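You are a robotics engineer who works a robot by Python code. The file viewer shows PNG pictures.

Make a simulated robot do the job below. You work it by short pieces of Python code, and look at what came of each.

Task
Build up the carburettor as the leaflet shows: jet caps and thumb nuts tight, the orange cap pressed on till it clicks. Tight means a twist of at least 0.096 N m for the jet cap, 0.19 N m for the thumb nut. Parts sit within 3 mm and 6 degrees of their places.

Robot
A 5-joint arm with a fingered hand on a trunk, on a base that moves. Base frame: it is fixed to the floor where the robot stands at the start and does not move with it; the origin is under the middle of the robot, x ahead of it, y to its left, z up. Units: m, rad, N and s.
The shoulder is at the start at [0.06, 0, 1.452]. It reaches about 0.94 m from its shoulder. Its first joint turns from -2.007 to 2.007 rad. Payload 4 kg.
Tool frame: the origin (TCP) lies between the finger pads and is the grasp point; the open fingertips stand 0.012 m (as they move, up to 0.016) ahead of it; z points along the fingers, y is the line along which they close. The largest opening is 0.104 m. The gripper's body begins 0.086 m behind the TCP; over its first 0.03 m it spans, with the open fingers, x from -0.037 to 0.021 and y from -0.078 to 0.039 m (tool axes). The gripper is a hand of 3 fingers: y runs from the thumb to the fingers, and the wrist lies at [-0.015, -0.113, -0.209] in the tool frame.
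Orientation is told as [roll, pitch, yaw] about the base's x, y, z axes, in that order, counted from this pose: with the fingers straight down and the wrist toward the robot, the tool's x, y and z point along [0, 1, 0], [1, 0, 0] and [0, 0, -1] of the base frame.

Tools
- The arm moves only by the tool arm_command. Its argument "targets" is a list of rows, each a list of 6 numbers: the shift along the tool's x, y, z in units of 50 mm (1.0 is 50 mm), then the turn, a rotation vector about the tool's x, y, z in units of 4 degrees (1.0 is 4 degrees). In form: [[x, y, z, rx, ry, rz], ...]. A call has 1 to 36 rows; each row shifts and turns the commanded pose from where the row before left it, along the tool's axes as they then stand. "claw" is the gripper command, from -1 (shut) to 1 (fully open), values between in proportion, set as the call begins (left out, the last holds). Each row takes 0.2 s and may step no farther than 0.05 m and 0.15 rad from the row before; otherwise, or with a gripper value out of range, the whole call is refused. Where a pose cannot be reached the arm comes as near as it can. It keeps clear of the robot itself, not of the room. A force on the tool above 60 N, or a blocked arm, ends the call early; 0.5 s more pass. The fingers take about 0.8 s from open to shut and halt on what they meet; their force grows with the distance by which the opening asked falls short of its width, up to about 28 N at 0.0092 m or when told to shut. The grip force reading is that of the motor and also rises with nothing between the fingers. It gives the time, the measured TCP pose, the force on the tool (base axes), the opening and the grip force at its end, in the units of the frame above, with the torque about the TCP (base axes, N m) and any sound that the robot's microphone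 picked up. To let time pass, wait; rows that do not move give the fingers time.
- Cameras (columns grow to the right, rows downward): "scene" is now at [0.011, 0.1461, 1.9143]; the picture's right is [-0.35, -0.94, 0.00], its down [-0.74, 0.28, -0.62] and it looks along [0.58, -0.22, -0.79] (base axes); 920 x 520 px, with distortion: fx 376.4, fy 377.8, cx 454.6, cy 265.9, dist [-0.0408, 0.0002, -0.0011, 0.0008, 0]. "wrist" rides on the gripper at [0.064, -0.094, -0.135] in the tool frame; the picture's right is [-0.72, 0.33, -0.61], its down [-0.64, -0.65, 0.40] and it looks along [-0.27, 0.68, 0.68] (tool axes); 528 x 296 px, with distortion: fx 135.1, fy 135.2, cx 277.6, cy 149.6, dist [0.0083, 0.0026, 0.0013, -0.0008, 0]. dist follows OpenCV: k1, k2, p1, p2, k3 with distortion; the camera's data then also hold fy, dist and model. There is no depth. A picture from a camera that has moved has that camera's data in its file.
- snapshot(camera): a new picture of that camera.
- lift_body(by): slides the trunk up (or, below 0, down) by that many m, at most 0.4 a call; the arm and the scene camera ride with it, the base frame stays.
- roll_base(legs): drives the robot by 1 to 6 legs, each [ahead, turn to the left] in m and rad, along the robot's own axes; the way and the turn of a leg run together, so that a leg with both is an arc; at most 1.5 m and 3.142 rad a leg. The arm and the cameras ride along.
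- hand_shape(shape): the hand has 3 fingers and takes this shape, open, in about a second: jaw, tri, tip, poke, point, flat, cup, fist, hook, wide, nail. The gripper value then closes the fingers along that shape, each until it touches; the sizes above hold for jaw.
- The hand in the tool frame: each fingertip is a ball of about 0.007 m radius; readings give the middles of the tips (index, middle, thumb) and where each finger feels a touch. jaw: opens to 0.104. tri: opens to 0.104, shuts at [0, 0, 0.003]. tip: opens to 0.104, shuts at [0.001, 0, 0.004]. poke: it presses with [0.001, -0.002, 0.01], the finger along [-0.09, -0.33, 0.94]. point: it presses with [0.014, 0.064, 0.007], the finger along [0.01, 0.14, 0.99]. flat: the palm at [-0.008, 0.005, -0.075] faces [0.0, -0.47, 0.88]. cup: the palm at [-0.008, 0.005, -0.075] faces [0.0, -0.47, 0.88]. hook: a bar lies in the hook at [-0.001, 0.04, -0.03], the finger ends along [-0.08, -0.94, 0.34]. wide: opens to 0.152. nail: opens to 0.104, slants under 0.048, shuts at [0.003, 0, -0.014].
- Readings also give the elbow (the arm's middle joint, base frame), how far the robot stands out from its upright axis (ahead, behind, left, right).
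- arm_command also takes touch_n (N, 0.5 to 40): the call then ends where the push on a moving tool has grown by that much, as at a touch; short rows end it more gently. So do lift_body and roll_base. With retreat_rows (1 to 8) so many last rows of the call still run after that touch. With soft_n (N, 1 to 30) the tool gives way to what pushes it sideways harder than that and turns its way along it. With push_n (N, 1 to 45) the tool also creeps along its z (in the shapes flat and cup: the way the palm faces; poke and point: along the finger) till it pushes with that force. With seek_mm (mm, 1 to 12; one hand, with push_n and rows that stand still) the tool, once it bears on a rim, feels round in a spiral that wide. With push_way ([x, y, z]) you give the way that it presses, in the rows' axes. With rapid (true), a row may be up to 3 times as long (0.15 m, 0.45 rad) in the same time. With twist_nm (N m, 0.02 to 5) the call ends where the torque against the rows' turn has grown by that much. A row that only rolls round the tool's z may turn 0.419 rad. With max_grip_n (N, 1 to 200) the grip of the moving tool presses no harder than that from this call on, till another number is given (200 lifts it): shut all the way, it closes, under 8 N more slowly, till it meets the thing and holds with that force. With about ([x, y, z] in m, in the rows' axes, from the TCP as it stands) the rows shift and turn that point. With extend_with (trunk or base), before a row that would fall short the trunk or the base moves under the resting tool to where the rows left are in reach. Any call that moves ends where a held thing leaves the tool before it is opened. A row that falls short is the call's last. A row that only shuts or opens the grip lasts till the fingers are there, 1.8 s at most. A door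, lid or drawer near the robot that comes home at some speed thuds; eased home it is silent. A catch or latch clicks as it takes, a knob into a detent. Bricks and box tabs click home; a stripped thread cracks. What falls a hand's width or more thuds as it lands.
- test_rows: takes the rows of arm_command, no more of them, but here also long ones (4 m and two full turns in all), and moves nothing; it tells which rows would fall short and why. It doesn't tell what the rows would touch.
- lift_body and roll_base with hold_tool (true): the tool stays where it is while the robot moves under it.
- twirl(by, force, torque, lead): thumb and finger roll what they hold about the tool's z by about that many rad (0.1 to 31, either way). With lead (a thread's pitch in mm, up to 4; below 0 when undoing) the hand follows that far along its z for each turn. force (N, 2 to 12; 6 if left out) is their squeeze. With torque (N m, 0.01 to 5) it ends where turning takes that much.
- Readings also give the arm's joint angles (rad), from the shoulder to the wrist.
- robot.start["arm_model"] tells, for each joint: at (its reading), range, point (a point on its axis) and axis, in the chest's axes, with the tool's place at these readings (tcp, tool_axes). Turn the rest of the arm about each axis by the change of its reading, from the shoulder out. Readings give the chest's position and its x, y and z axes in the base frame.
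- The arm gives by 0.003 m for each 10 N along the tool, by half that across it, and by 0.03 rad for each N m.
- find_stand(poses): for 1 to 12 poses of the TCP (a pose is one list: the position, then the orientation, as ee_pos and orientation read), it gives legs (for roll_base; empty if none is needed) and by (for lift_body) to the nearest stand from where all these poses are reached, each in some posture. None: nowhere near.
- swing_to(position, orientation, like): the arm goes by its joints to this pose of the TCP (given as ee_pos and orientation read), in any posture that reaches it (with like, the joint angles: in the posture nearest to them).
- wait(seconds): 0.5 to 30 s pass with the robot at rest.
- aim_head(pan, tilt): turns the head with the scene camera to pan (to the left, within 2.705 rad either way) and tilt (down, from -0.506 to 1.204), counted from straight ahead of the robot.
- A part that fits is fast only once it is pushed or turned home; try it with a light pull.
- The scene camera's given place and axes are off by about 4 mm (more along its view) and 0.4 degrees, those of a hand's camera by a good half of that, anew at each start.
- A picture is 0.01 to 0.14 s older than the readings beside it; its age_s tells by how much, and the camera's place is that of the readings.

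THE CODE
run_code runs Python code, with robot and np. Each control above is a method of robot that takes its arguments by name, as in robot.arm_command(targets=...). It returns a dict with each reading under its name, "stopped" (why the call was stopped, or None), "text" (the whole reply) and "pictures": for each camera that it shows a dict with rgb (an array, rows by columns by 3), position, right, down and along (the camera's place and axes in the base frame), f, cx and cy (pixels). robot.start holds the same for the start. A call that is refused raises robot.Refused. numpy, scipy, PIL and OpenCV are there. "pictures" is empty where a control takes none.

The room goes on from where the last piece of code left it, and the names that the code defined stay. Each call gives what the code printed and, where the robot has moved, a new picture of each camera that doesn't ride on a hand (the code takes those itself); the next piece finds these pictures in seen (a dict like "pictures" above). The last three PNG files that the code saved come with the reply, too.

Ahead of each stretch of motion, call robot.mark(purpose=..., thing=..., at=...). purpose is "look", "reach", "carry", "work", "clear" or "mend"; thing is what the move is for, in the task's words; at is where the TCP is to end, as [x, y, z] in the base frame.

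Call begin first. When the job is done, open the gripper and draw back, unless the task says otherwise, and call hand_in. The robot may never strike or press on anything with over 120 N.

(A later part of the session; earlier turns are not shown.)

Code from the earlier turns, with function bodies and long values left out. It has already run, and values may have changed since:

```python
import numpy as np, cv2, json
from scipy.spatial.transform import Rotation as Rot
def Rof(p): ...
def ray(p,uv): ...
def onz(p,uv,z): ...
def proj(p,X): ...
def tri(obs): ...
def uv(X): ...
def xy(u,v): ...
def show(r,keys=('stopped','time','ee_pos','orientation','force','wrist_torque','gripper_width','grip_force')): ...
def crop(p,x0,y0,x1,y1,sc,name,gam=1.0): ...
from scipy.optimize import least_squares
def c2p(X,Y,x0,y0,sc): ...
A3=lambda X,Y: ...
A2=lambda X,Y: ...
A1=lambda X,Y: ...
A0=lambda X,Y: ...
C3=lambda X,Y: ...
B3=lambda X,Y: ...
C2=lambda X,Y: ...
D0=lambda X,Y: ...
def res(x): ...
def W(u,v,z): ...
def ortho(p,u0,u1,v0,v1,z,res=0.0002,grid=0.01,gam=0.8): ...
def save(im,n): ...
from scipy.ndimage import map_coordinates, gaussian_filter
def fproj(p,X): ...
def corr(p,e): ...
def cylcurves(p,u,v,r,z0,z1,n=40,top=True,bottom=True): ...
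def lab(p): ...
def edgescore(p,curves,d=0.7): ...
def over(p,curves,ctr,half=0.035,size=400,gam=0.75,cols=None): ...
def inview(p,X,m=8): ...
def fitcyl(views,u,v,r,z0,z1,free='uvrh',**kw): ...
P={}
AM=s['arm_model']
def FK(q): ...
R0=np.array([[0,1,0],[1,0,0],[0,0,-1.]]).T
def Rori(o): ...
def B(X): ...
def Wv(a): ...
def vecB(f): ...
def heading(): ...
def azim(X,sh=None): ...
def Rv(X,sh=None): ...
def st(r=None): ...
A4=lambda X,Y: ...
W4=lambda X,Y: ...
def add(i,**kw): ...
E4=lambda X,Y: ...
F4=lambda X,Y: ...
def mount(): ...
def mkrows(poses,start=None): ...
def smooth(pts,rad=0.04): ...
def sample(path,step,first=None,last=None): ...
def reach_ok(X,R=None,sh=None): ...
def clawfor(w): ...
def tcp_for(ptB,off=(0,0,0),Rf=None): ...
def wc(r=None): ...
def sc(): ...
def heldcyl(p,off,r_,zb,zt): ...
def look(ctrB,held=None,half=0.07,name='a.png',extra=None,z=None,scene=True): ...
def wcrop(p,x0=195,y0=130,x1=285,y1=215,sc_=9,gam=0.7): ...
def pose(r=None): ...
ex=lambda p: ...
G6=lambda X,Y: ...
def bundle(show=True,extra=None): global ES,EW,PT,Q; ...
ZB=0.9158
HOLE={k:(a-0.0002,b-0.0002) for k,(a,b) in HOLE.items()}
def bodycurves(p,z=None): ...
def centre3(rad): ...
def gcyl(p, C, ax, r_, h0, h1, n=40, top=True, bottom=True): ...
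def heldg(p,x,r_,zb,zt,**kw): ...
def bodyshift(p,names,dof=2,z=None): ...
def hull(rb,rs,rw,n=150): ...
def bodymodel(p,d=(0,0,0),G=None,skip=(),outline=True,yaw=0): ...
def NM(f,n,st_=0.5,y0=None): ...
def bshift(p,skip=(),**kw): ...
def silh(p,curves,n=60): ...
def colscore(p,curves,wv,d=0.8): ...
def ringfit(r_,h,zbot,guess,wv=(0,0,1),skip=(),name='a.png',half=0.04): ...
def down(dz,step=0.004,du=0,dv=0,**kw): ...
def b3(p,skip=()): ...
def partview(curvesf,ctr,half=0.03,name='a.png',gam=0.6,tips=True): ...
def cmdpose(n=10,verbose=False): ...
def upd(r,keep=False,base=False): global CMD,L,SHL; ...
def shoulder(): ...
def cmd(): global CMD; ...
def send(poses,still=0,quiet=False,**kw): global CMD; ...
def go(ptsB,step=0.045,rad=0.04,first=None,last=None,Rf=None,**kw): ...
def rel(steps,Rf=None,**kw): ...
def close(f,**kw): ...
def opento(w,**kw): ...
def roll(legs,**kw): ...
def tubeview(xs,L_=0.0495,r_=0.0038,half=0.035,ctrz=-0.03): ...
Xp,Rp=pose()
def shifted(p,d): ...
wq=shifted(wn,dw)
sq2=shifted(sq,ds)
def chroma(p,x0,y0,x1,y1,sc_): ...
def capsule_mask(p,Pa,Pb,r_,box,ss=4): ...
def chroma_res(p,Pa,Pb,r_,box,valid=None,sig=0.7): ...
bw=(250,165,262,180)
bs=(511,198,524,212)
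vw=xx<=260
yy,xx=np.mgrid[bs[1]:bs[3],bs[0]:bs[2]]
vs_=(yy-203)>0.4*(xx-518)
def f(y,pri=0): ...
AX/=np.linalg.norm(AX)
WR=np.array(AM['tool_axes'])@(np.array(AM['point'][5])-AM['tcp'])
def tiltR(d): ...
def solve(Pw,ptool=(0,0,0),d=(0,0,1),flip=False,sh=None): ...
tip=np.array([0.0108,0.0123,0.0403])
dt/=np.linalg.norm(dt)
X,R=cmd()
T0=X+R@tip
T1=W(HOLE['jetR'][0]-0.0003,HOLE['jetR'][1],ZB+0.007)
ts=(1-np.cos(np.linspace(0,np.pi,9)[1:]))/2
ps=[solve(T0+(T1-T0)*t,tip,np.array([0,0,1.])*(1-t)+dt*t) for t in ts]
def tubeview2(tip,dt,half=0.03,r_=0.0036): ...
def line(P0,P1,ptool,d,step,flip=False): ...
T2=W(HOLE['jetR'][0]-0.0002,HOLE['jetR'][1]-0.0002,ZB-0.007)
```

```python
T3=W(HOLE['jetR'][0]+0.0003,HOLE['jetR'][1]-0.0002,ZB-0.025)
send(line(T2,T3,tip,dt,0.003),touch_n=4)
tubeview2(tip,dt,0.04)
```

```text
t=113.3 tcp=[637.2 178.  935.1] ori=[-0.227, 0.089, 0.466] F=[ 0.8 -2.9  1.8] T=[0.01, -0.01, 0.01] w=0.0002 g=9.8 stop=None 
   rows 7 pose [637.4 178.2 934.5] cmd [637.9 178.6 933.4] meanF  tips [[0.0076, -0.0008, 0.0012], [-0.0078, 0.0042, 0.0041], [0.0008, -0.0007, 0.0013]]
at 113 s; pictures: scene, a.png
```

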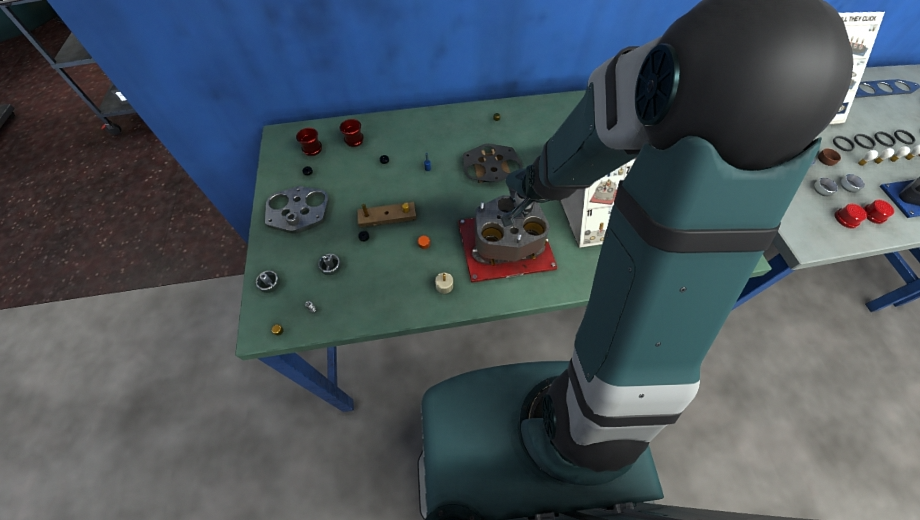

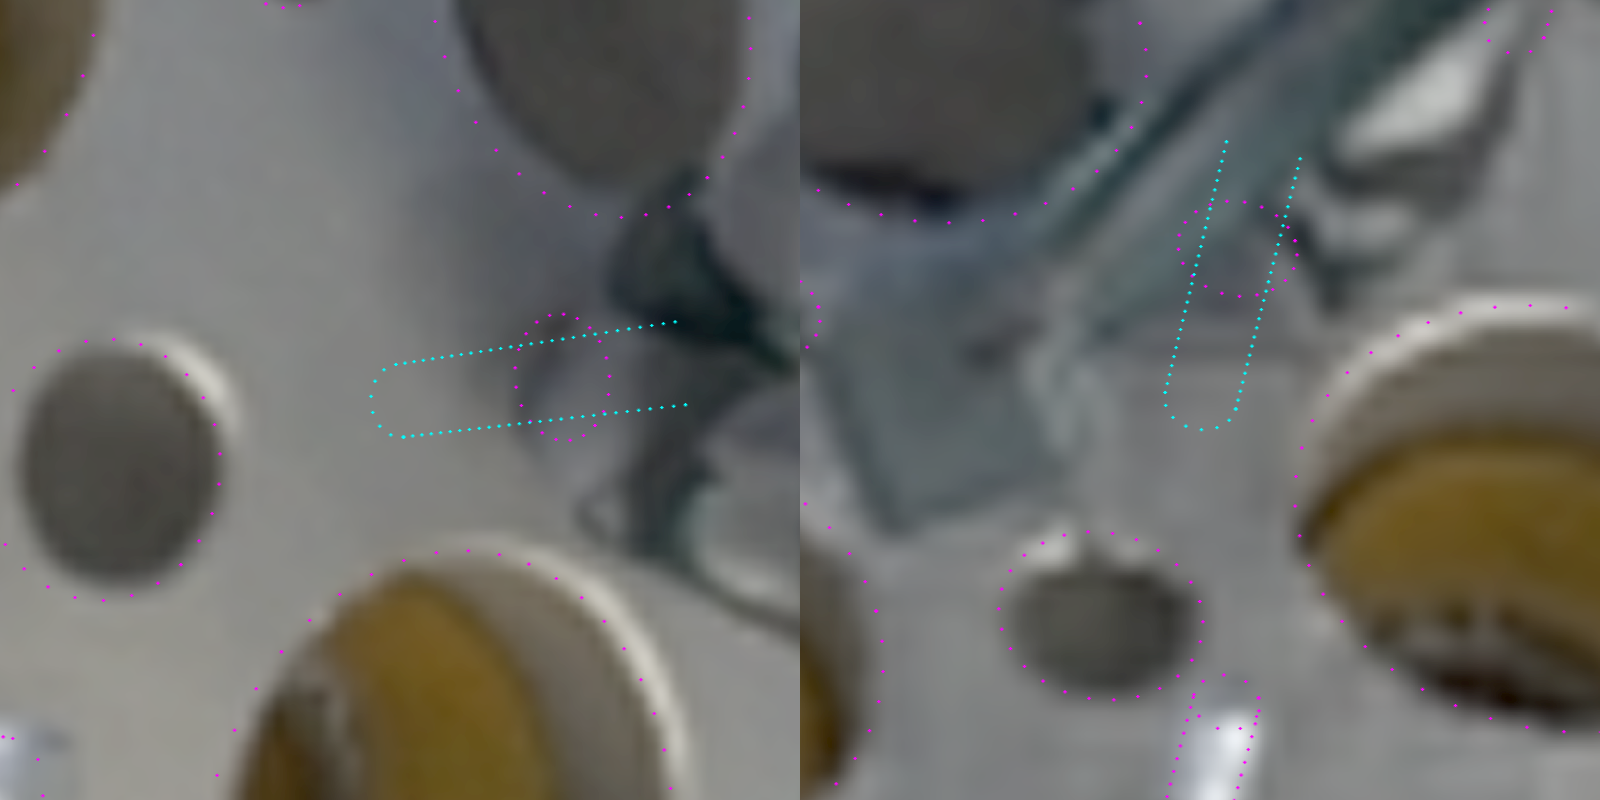

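```python
robot.mark(purpose='clear',thing='brass tube',at=W(0.64,0.168,0.97).tolist())
X,R=cmd();yv=R[:,1].copy();yv[2]=0;yv/=np.linalg.norm(yv)
T4=T3-0.009*yv+[0,0,0.001]
send(line(T3,T4,tip,dt,0.002),still=1)
look([0.635,0.18,0.925],half=0.04)
```

```text
t=114.8 tcp=[638.9 169.3 934.1] ori=[-0.225, 0.091, 0.456] F=[1.4 1.5 0.2] T=[-0.05, 0.02, 0.0] w=0.0002 g=10.0 stop=None {'touch': [None, [-0.0015, 0.0171, -0.0074], None]}
   rows 6 pose [639.5 169.8 934.4] cmd [639.4 169.7 934.4] meanF  tips [[0.0074, -0.0002, 0.0028], [-0.0091, 0.0048, 0.0025], [0.0008, -0.0007, 0.0013]]
at 115 s; pictures: scene, a.png
```

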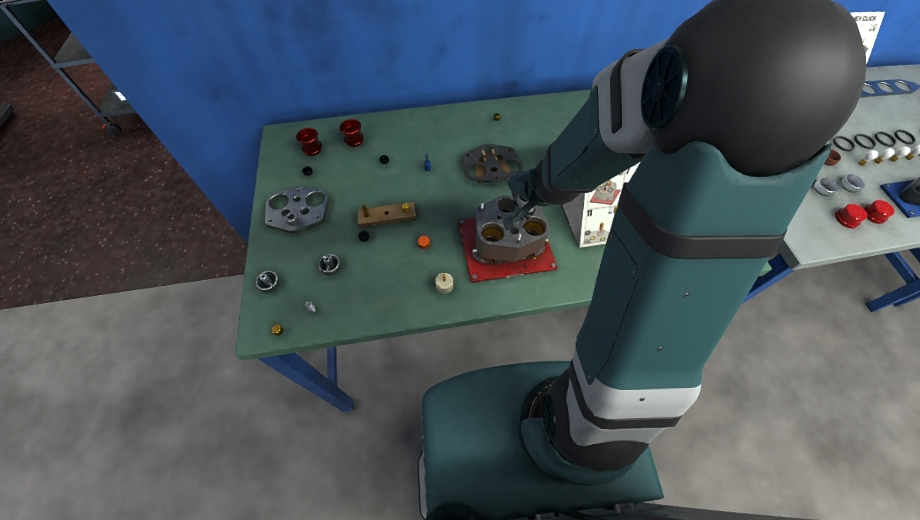

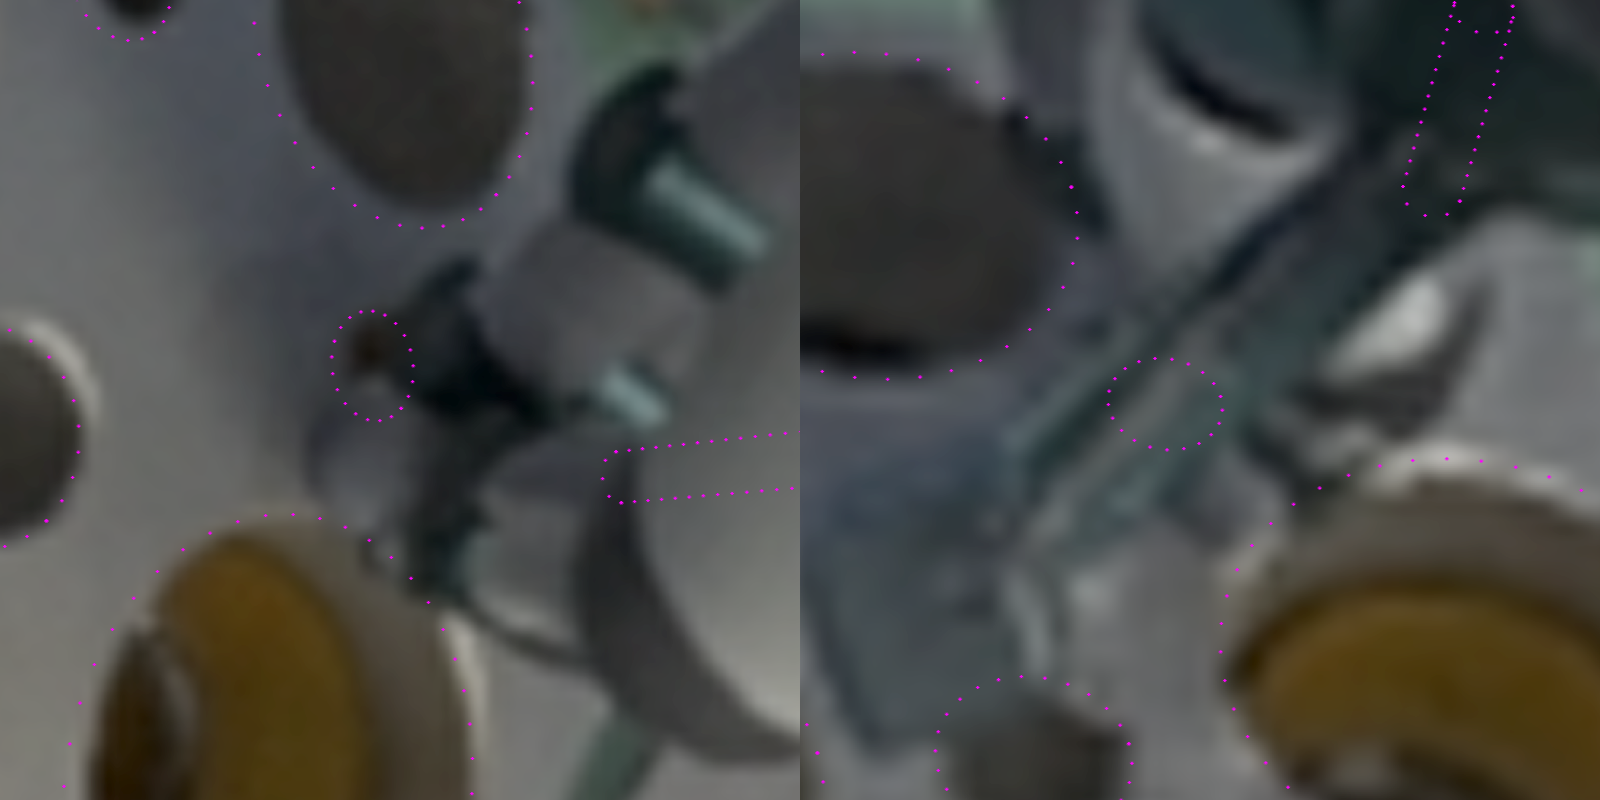

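```python
xv=R[:,0].copy();xv[2]=0;xv/=np.linalg.norm(xv)
T5=T4-0.012*yv+0.001*xv
r=send(line(T4,T5,tip,dt,0.003),still=1)
look([0.635,0.18,0.925],half=0.04)
```

```text
t=116.1 tcp=[640.9 157.  935.9] ori=[-0.227, 0.091, 0.454] F=[0.7 0.7 1.2] T=[0.03, -0.01, -0.07] w=0.0002 g=9.8 stop=None {'touch': [None, [-0.0027, 0.027, -0.0101], None]}
   rows 6 pose [640.8 157.1 935.2] cmd [640.6 157.7 934.4] meanF  tips [[0.0074, -0.0002, 0.0028], [-0.0086, 0.004, 0.0018], [0.0008, -0.0007, 0.0013]]
at 116 s; pictures: scene, a.png
```

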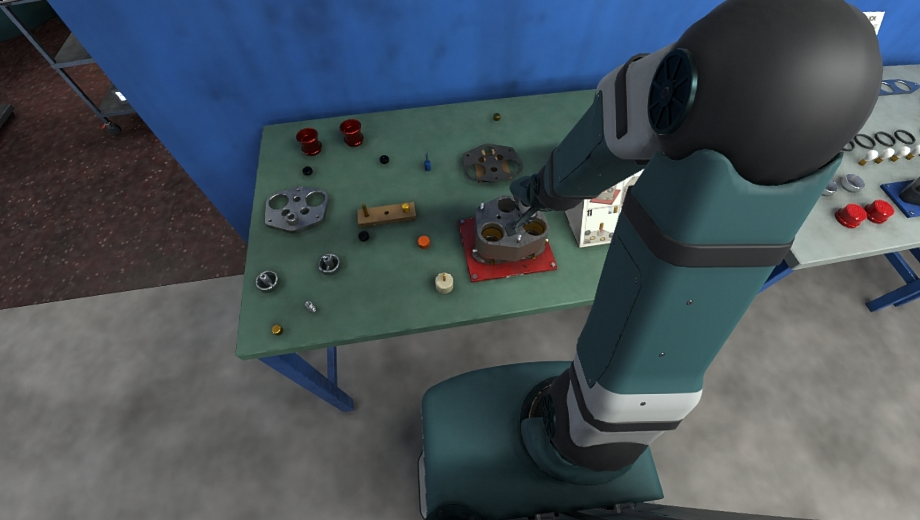

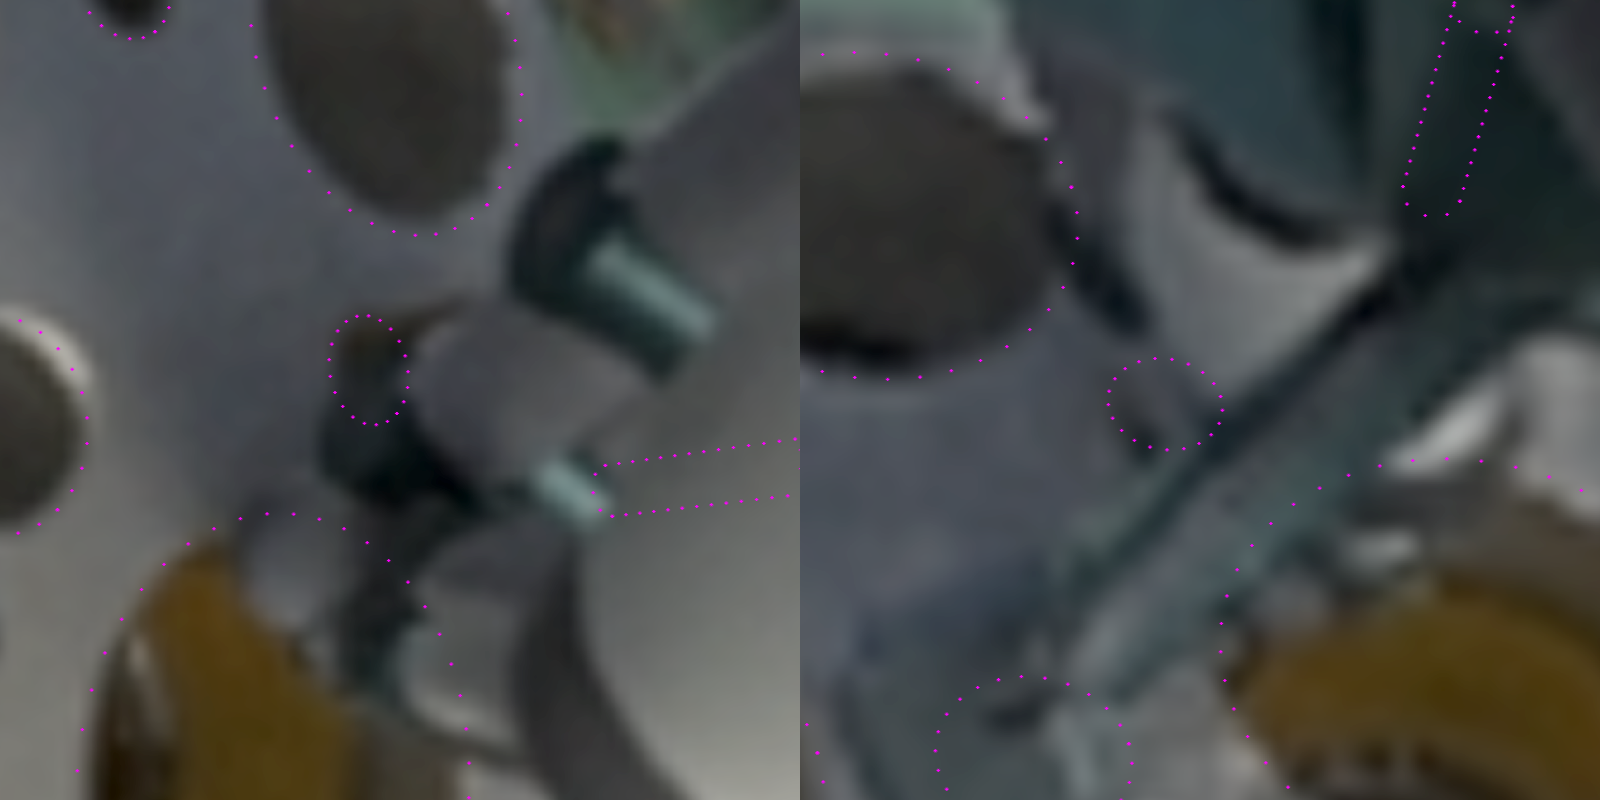

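```python
T6=T5-0.016*yv+0.0005*xv
r=send(line(T5,T6,tip,dt,0.004),still=1)
look([0.635,0.18,0.925],half=0.04)
```

```text
t=117.8 tcp=[643.6 140.6 935. ] ori=[-0.227, 0.089, 0.44] F=[-1.   0.1  0. ] T=[0.04, 0.0, 0.03] w=0.0002 g=10.1 stop=None 
   rows 6 pose [642.7 140.9 934.1] cmd [642.9 141.8 934.4] meanF  tips [[0.0074, -0.0002, 0.0028], [-0.0086, 0.004, 0.0018], [0.0008, -0.0007, 0.0013]]
at 118 s; pictures: scene, a.png
```

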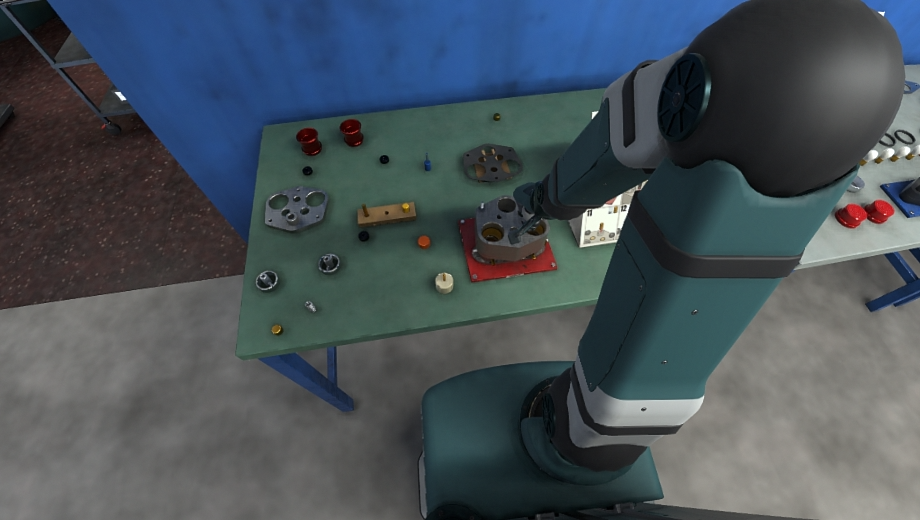

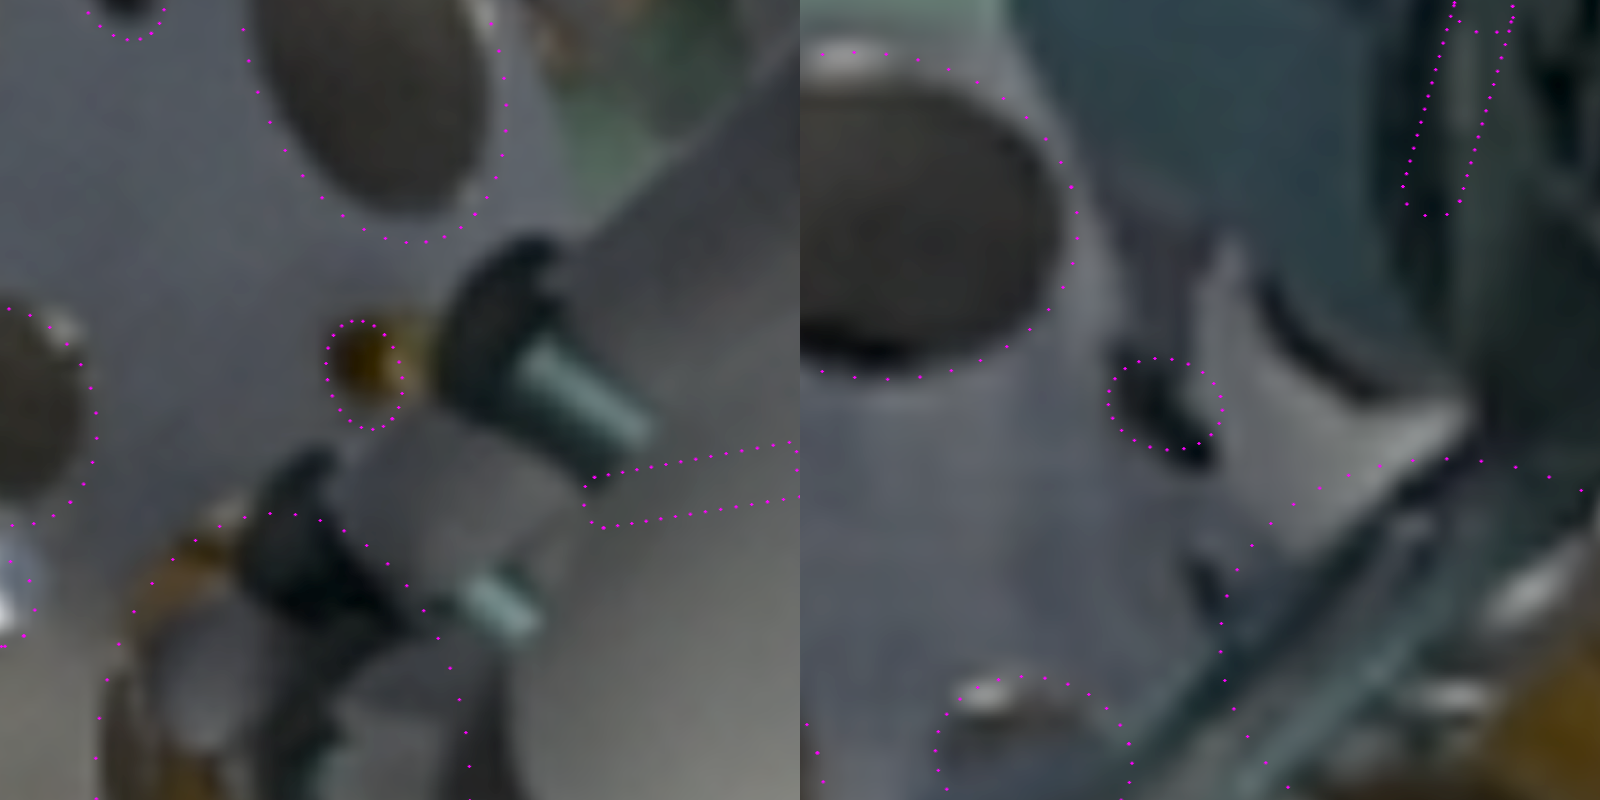

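```python
X,R=cmd();Xe=Wv([0.60,0.17,0.99])
ps=[]
for t in (0.15,0.45,0.8,1.0):
    Pm=X+(Xe-X)*np.array([t*t,t*t,t]);ps.append(solve(Pm,(0,0,0),dt*(1-t)+np.array([0,0,1.])*t))
send(ps)
look([0.62,0.18,0.92],half=0.04,extra=lambda p:cylcurves(p,*HOLE['jetR'],0.0036,ZB,ZB+0.006,n=16),name='b.png')
x=P['tube1']
robot.mark(purpose='reach',thing='second brass tube',at=W(x[0],x[1],0.870).tolist())
r=upd(robot.hand_shape(shape='tip'));st();print(r['fingertips'])
g=tcp_for([x[0],x[1],0.8705],(0.001,0,0))
go([[0.52,0.2,0.985],[g[0]+0.02,g[1]-0.01,0.935],[g[0],g[1],0.905],g],claw=clawfor(0.030),rad=0.03)
partview(lambda p:cylcurves(p,x[0],x[1],0.004,0.836,x[4]),[x[0],x[1],0.86],0.04)
```

```text
t=119.0 tcp=[600.6 168.6 990.4] ori=[-0.001, 0.006, 0.187] F=[-0.4  0.6  0.1] T=[-0.01, 0.02, 0.02] w=0.0002 g=10.0 stop=None 
   rows 4 pose [600.4 169.1 990.1] cmd [600. 170. 990.] meanF  tips [[0.0074, -0.0002, 0.0028], [-0.0086, 0.004, 0.0018], [0.0008, -0.0007, 0.0013]]
t=119.9 tcp=[600.1 168.6 990. ] ori=[-0.001, 0.004, 0.189] F=[-0.3 -0.9  0.2] T=[0.0, 0.01, 0.02] w=0.0958 g=0.1 stop=None 
[[0.0022, 0.0526, 0.0045], [-0.0089, -0.0044, -0.0441], [-0.0001, -0.0533, 0.0035]]
t=122.9 tcp=[292.5 302.7 870.5] ori=[0.001, 0.002, 0.731] F=[-0.1  0.  -0.4] T=[0.0, 0.0, 0.02] w=0.0285 g=0.0 stop=None 
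   rows 11 pose [292.5 302.4 870.9] cmd [293.4 302.4 870.5] meanF  tips [[0.0002, 0.0219, 0.0043], [-0.0094, -0.0038, -0.0474], [0.0005, -0.0226, 0.0025]]
at 123 s; pictures: scene, b.png, a.png
```

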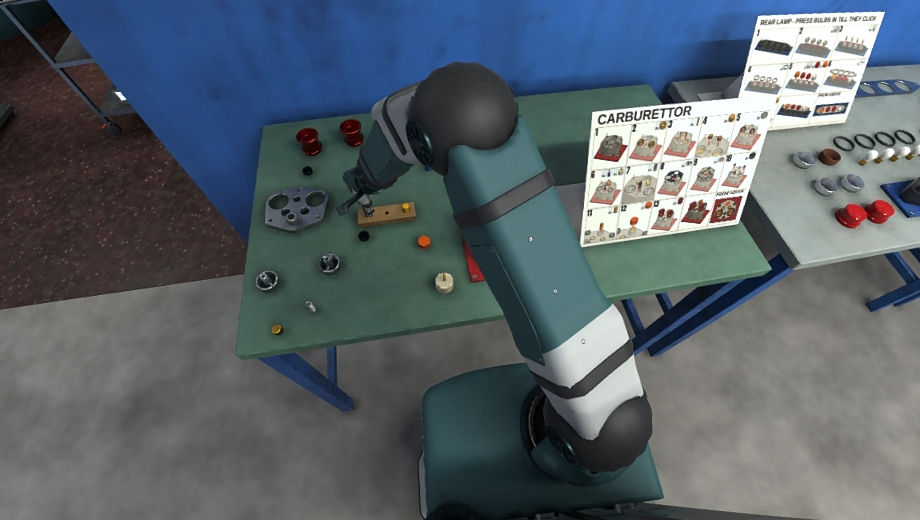

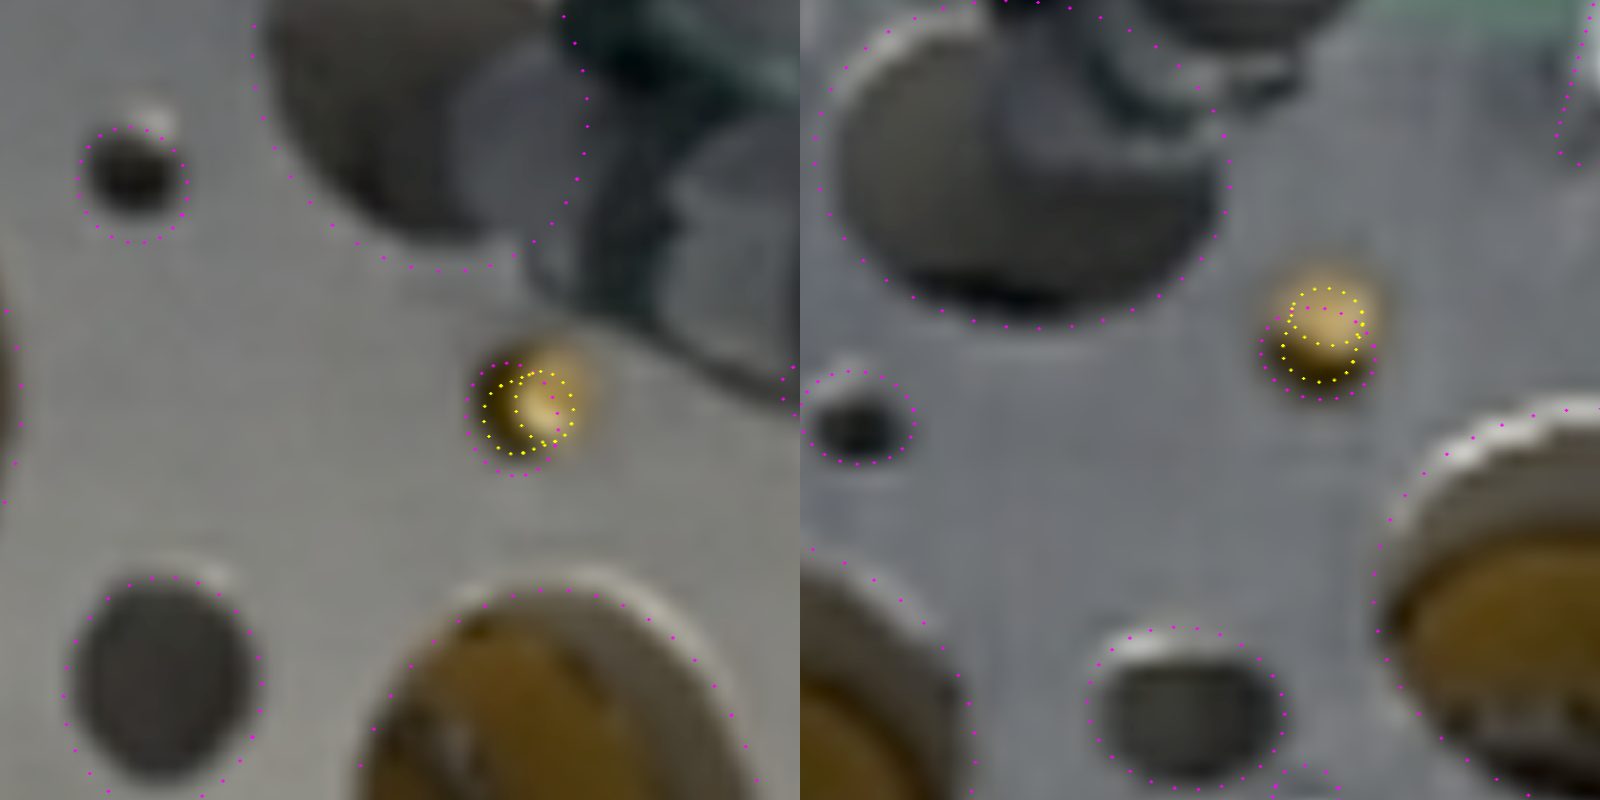

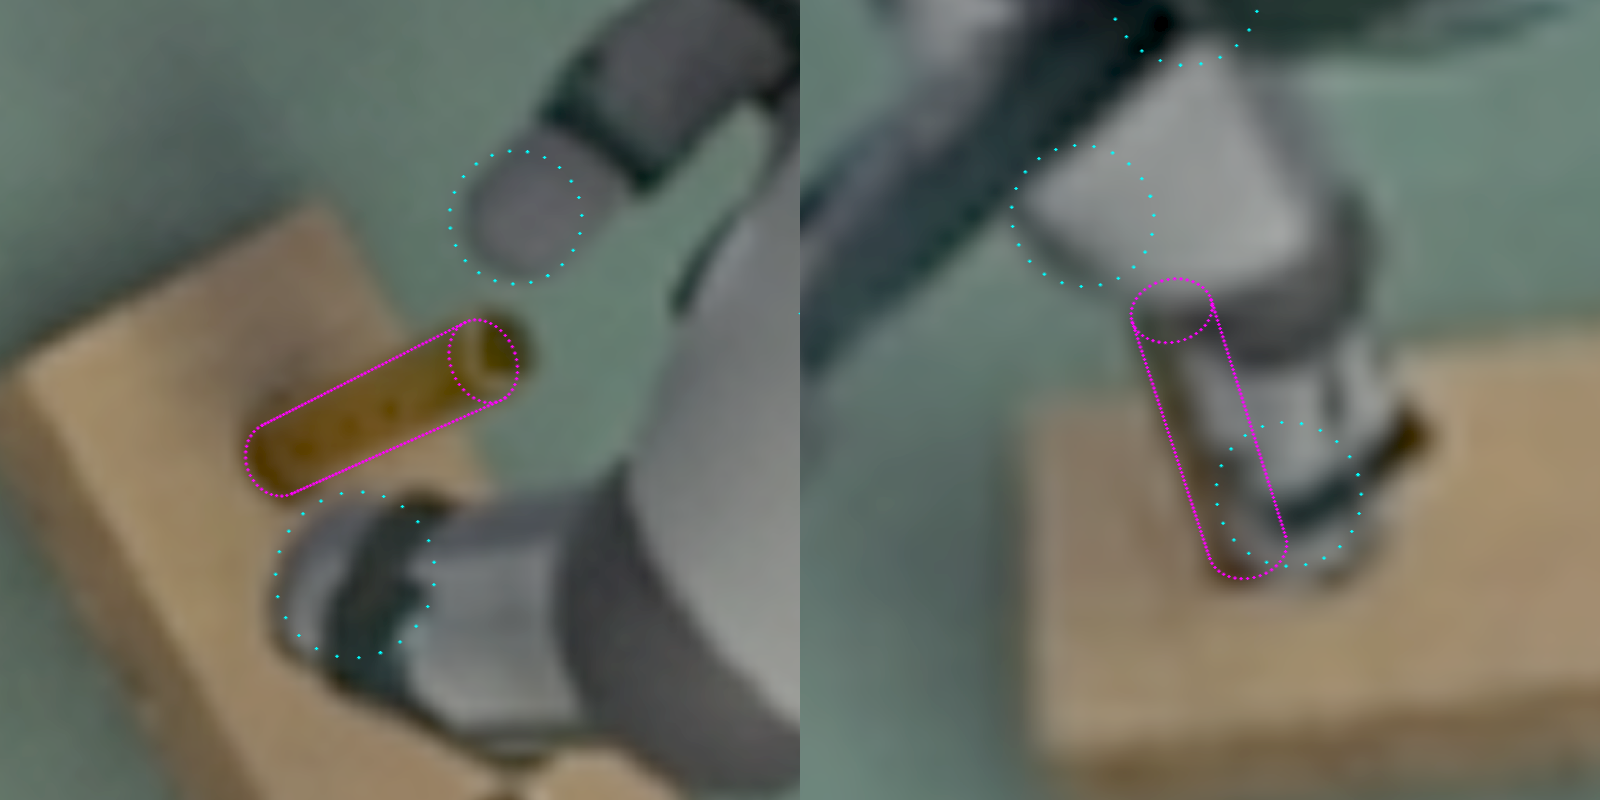

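```python
close(6)
partview(lambda p:cylcurves(p,x[0],x[1],0.004,0.836,x[4]),[x[0],x[1],0.86],0.04)
```

```text
t=124.6 tcp=[292.6 302.8 870.5] ori=[0.001, 0.002, 0.731] F=[ 0.4  0.3 -0.2] T=[-0.01, -0.02, 0.0] w=0.0025 g=6.1 stop=None {'touch': [[0.0018, 0.003, 0.0048], None, [0.0011, -0.0062, 0.0025]]}
   rows 1 pose [292.7 302.6 870.8] cmd [293.4 302.4 870.5] meanF [0.1 0.2 0.3] tips [[0.0017, 0.0066, 0.0056], [-0.0096, -0.003, -0.0526], [-0.0003, -0.0115, 0.0028]]
at 125 s; pictures: scene, a.png
```

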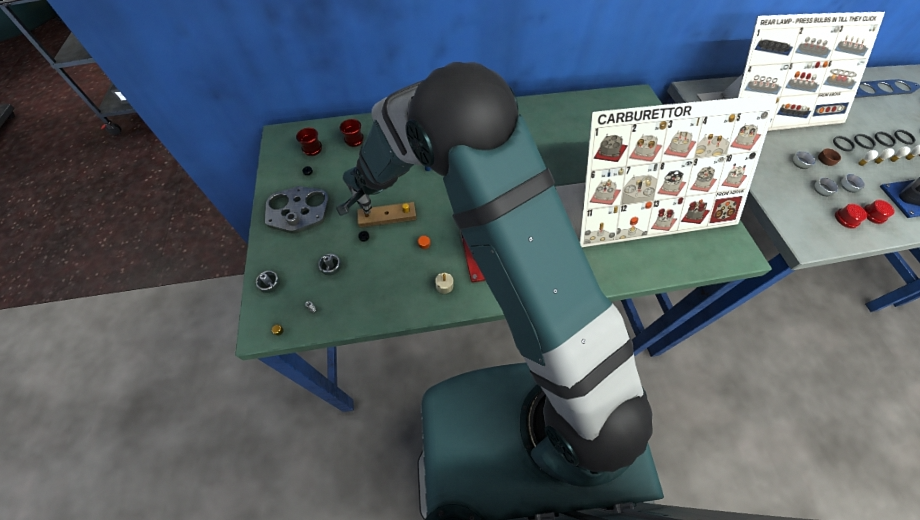

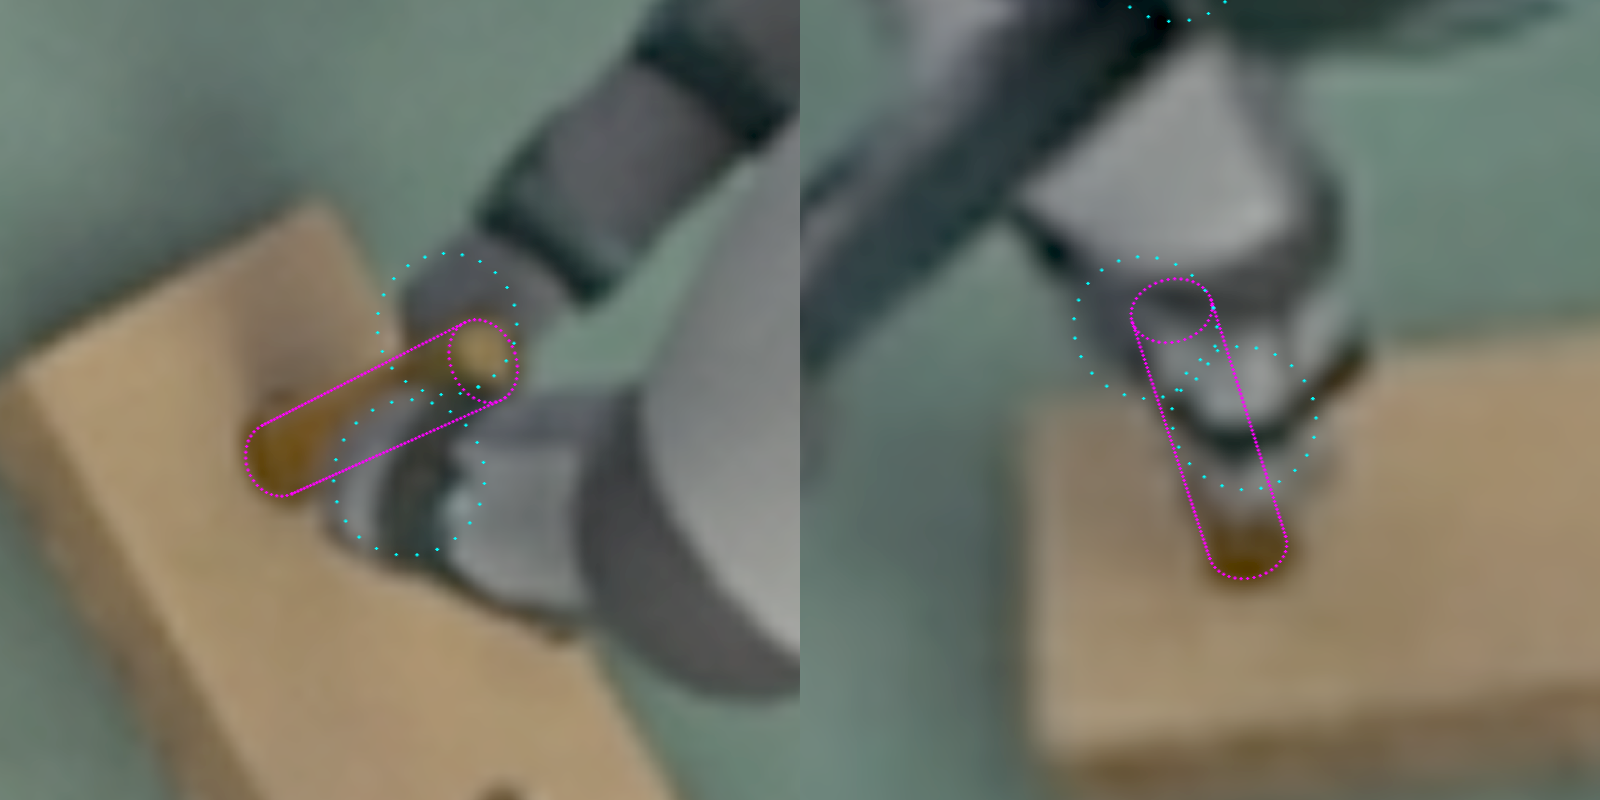

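```python
robot.mark(purpose='carry',thing='second brass tube',at=W(*HOLE['jetL'],0.932).tolist())
c=B(cmd()[0])
go([[c[0],c[1],0.93],[0.47,0.24,0.99]],first=0.006,step=0.035)
tip=np.array([0.0014,-0.0016,0.046]);dt=np.array([0,0,1.])
tubeview2(tip,dt,0.04)
```

```text
t=127.1 tcp=[468.7 239.6 990.4] ori=[0.001, -0.002, 0.463] F=[ 0.  -0.3  0. ] T=[0.02, 0.04, 0.0] w=0.0025 g=5.5 stop=None {'touch': [[0.0027, 0.003, 0.0046], None, [0.0009, -0.0066, 0.0025]]}
   rows 10 pose [468.9 239.9 990.7] cmd [470. 240. 990.] meanF  tips [[0.0017, 0.0066, 0.0056], [-0.0091, -0.0014, -0.0578], [-0.0003, -0.0115, 0.0028]]
at 127 s; pictures: scene, a.png
```

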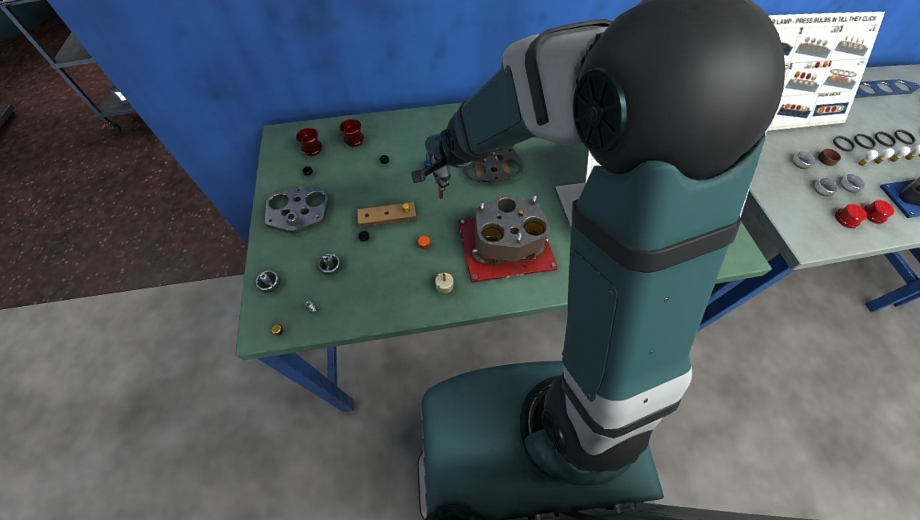

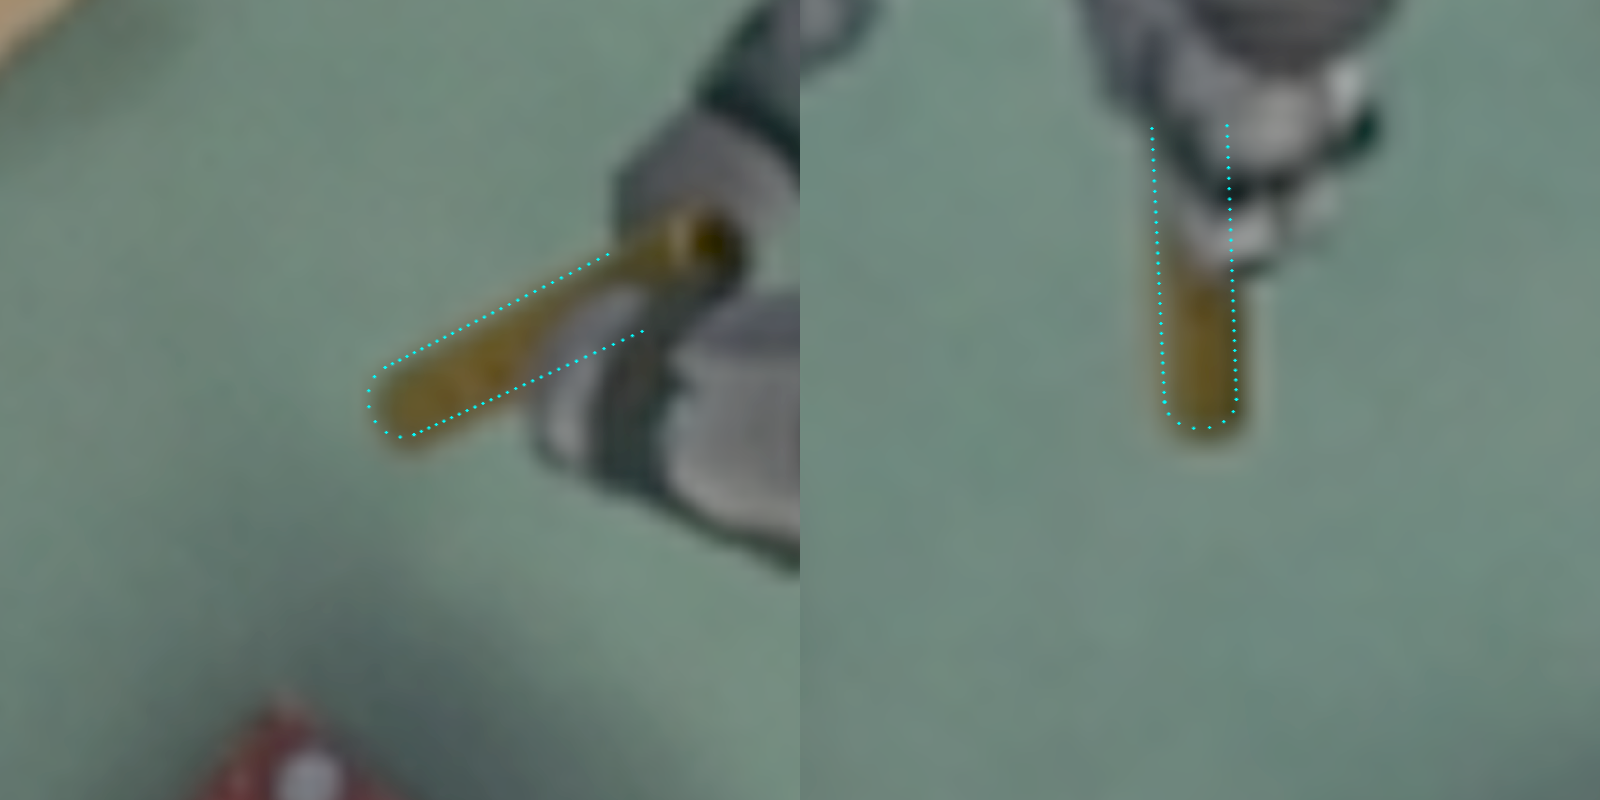

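```python
tip=np.array([0.0006,-0.0022,0.046])
def goP(ptsB,ptool,d=(0,0,1),step=0.045,rad=0.04,first=None,last=None,flip=False,**kw):
    "move tool point ptool along a path, tool direction d kept down"
    X,R=cmd();ptool=np.array(ptool,float)
    pts=sample(smooth([X+R@ptool]+[Wv(a) for a in ptsB],rad),step,first,last)
    ps=[solve(p_,ptool,d,flip) for p_ in pts]
    for X_,R_ in ps:
        e=reach_ok(X_,R_)
        if e: raise Exception(f'out of reach {B(X_)} {e}')
    return send(ps,**kw)
h=HOLE['jetL']
goP([[h[0]-0.03,h[1]+0.012,0.965],[h[0],h[1],0.955],[h[0],h[1],ZB+0.006]],tip,step=0.03,rad=0.02)
tubeview2(tip,dt,0.03)
wn=wc();sq=sc();print(b3(wn),bshift(sq))
```

```text
t=128.9 tcp=[586.3 187.3 968. ] ori=[-0.003, -0.002, 0.227] F=[ 0.6  0.2 -0.8] T=[0.02, 0.01, -0.01] w=0.0024 g=6.3 stop=None {'touch': [[0.0021, 0.0013, 0.0046], None, [0.0015, -0.0062, 0.0031]]}
   rows 7 pose [586.6 187.1 968.1] cmd [587.4 188.8 967.8] meanF  tips [[0.0017, 0.0066, 0.0056], [-0.0091, -0.0014, -0.0578], [0.0008, -0.0119, 0.0027]]
[0.9357 0.0649 0.115 ] [ 0.0206 -0.9138]
at 129 s; pictures: scene, a.png
```

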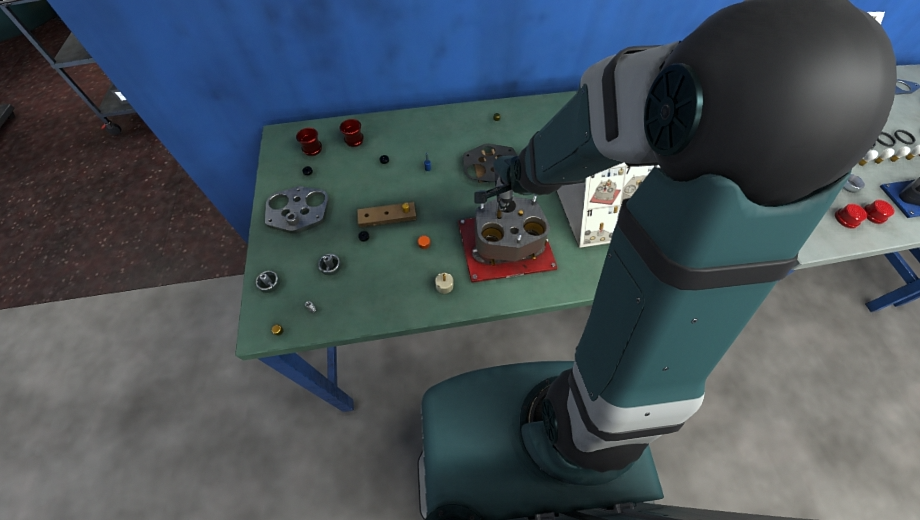

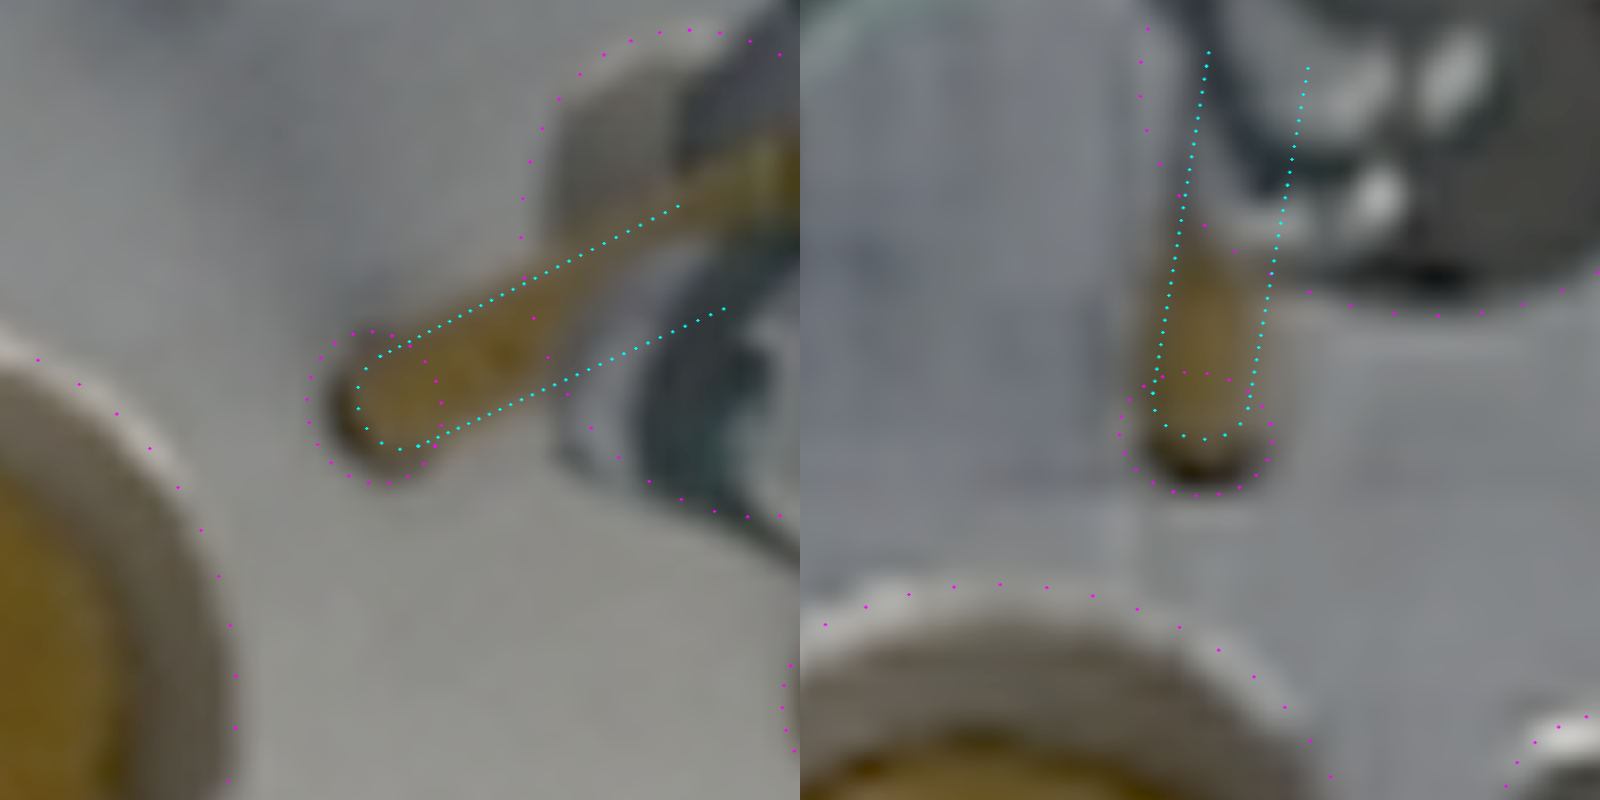

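```python
r=goP([[h[0]+0.0004,h[1]+0.0008,ZB+0.003],[h[0]+0.0004,h[1]+0.0008,ZB-0.0305]],tip,step=0.005,rad=0.001,touch_n=3)
if r['stopped'] is None:
    robot.mark(purpose='clear',thing='second brass tube',at=W(h[0],h[1],0.98).tolist())
    opento(0.018)
    c=B(cmd()[0]);go([[c[0],c[1],0.98]],last=0.02)
look([0.61,0.18,0.92],half=0.04,extra=lambda p:cylcurves(p,*HOLE['jetR'],0.0036,ZB,ZB+0.007,n=16)+cylcurves(p,*HOLE['jetL'],0.0036,ZB,ZB+0.007,n=16))
```

```text
t=131.1 tcp=[586.7 189.  931.4] ori=[-0.005, -0.002, 0.225] F=[ 0.8 -0.4  0. ] T=[0.0, -0.03, -0.01] w=0.0026 g=6.2 stop=None {'touch': [[0.0025, 0.0027, 0.0052], None, [0.0007, -0.006, 0.0032]]}
   rows 9 pose [586.8 189.  931.6] cmd [587.8 189.6 931.3] meanF  tips [[0.0017, 0.0066, 0.0056], [-0.0091, -0.0014, -0.0578], [0.0008, -0.0119, 0.0027]]
t=132.2 tcp=[586.6 189.1 931.3] ori=[-0.005, -0.002, 0.225] F=[ 0.7 -0.3  0. ] T=[0.01, -0.05, 0.02] w=0.0171 g=0.1 stop=None 
   rows 1 pose [586.8 189.1 931.5] cmd [587.8 189.6 931.3] meanF [ 0.2 -0.1 -0.1] tips [[-0.0001, 0.0156, 0.0042], [-0.0091, -0.0053, -0.0513], [0.0004, -0.0176, 0.0026]]
t=133.2 tcp=[586.4 188.2 980. ] ori=[-0.003, -0.002, 0.227] F=[ 0.7  0.3 -0.2] T=[0.0, -0.01, 0.0] w=0.0172 g=0.1 stop=None 
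   rows 2 pose [586.6 188.4 980.4] cmd [587.8 189.6 980. ] meanF  tips [[-0.0001, 0.0156, 0.0042], [-0.0094, -0.0038, -0.0475], [0.0004, -0.0176, 0.0026]]
at 133 s; pictures: scene, a.png
```

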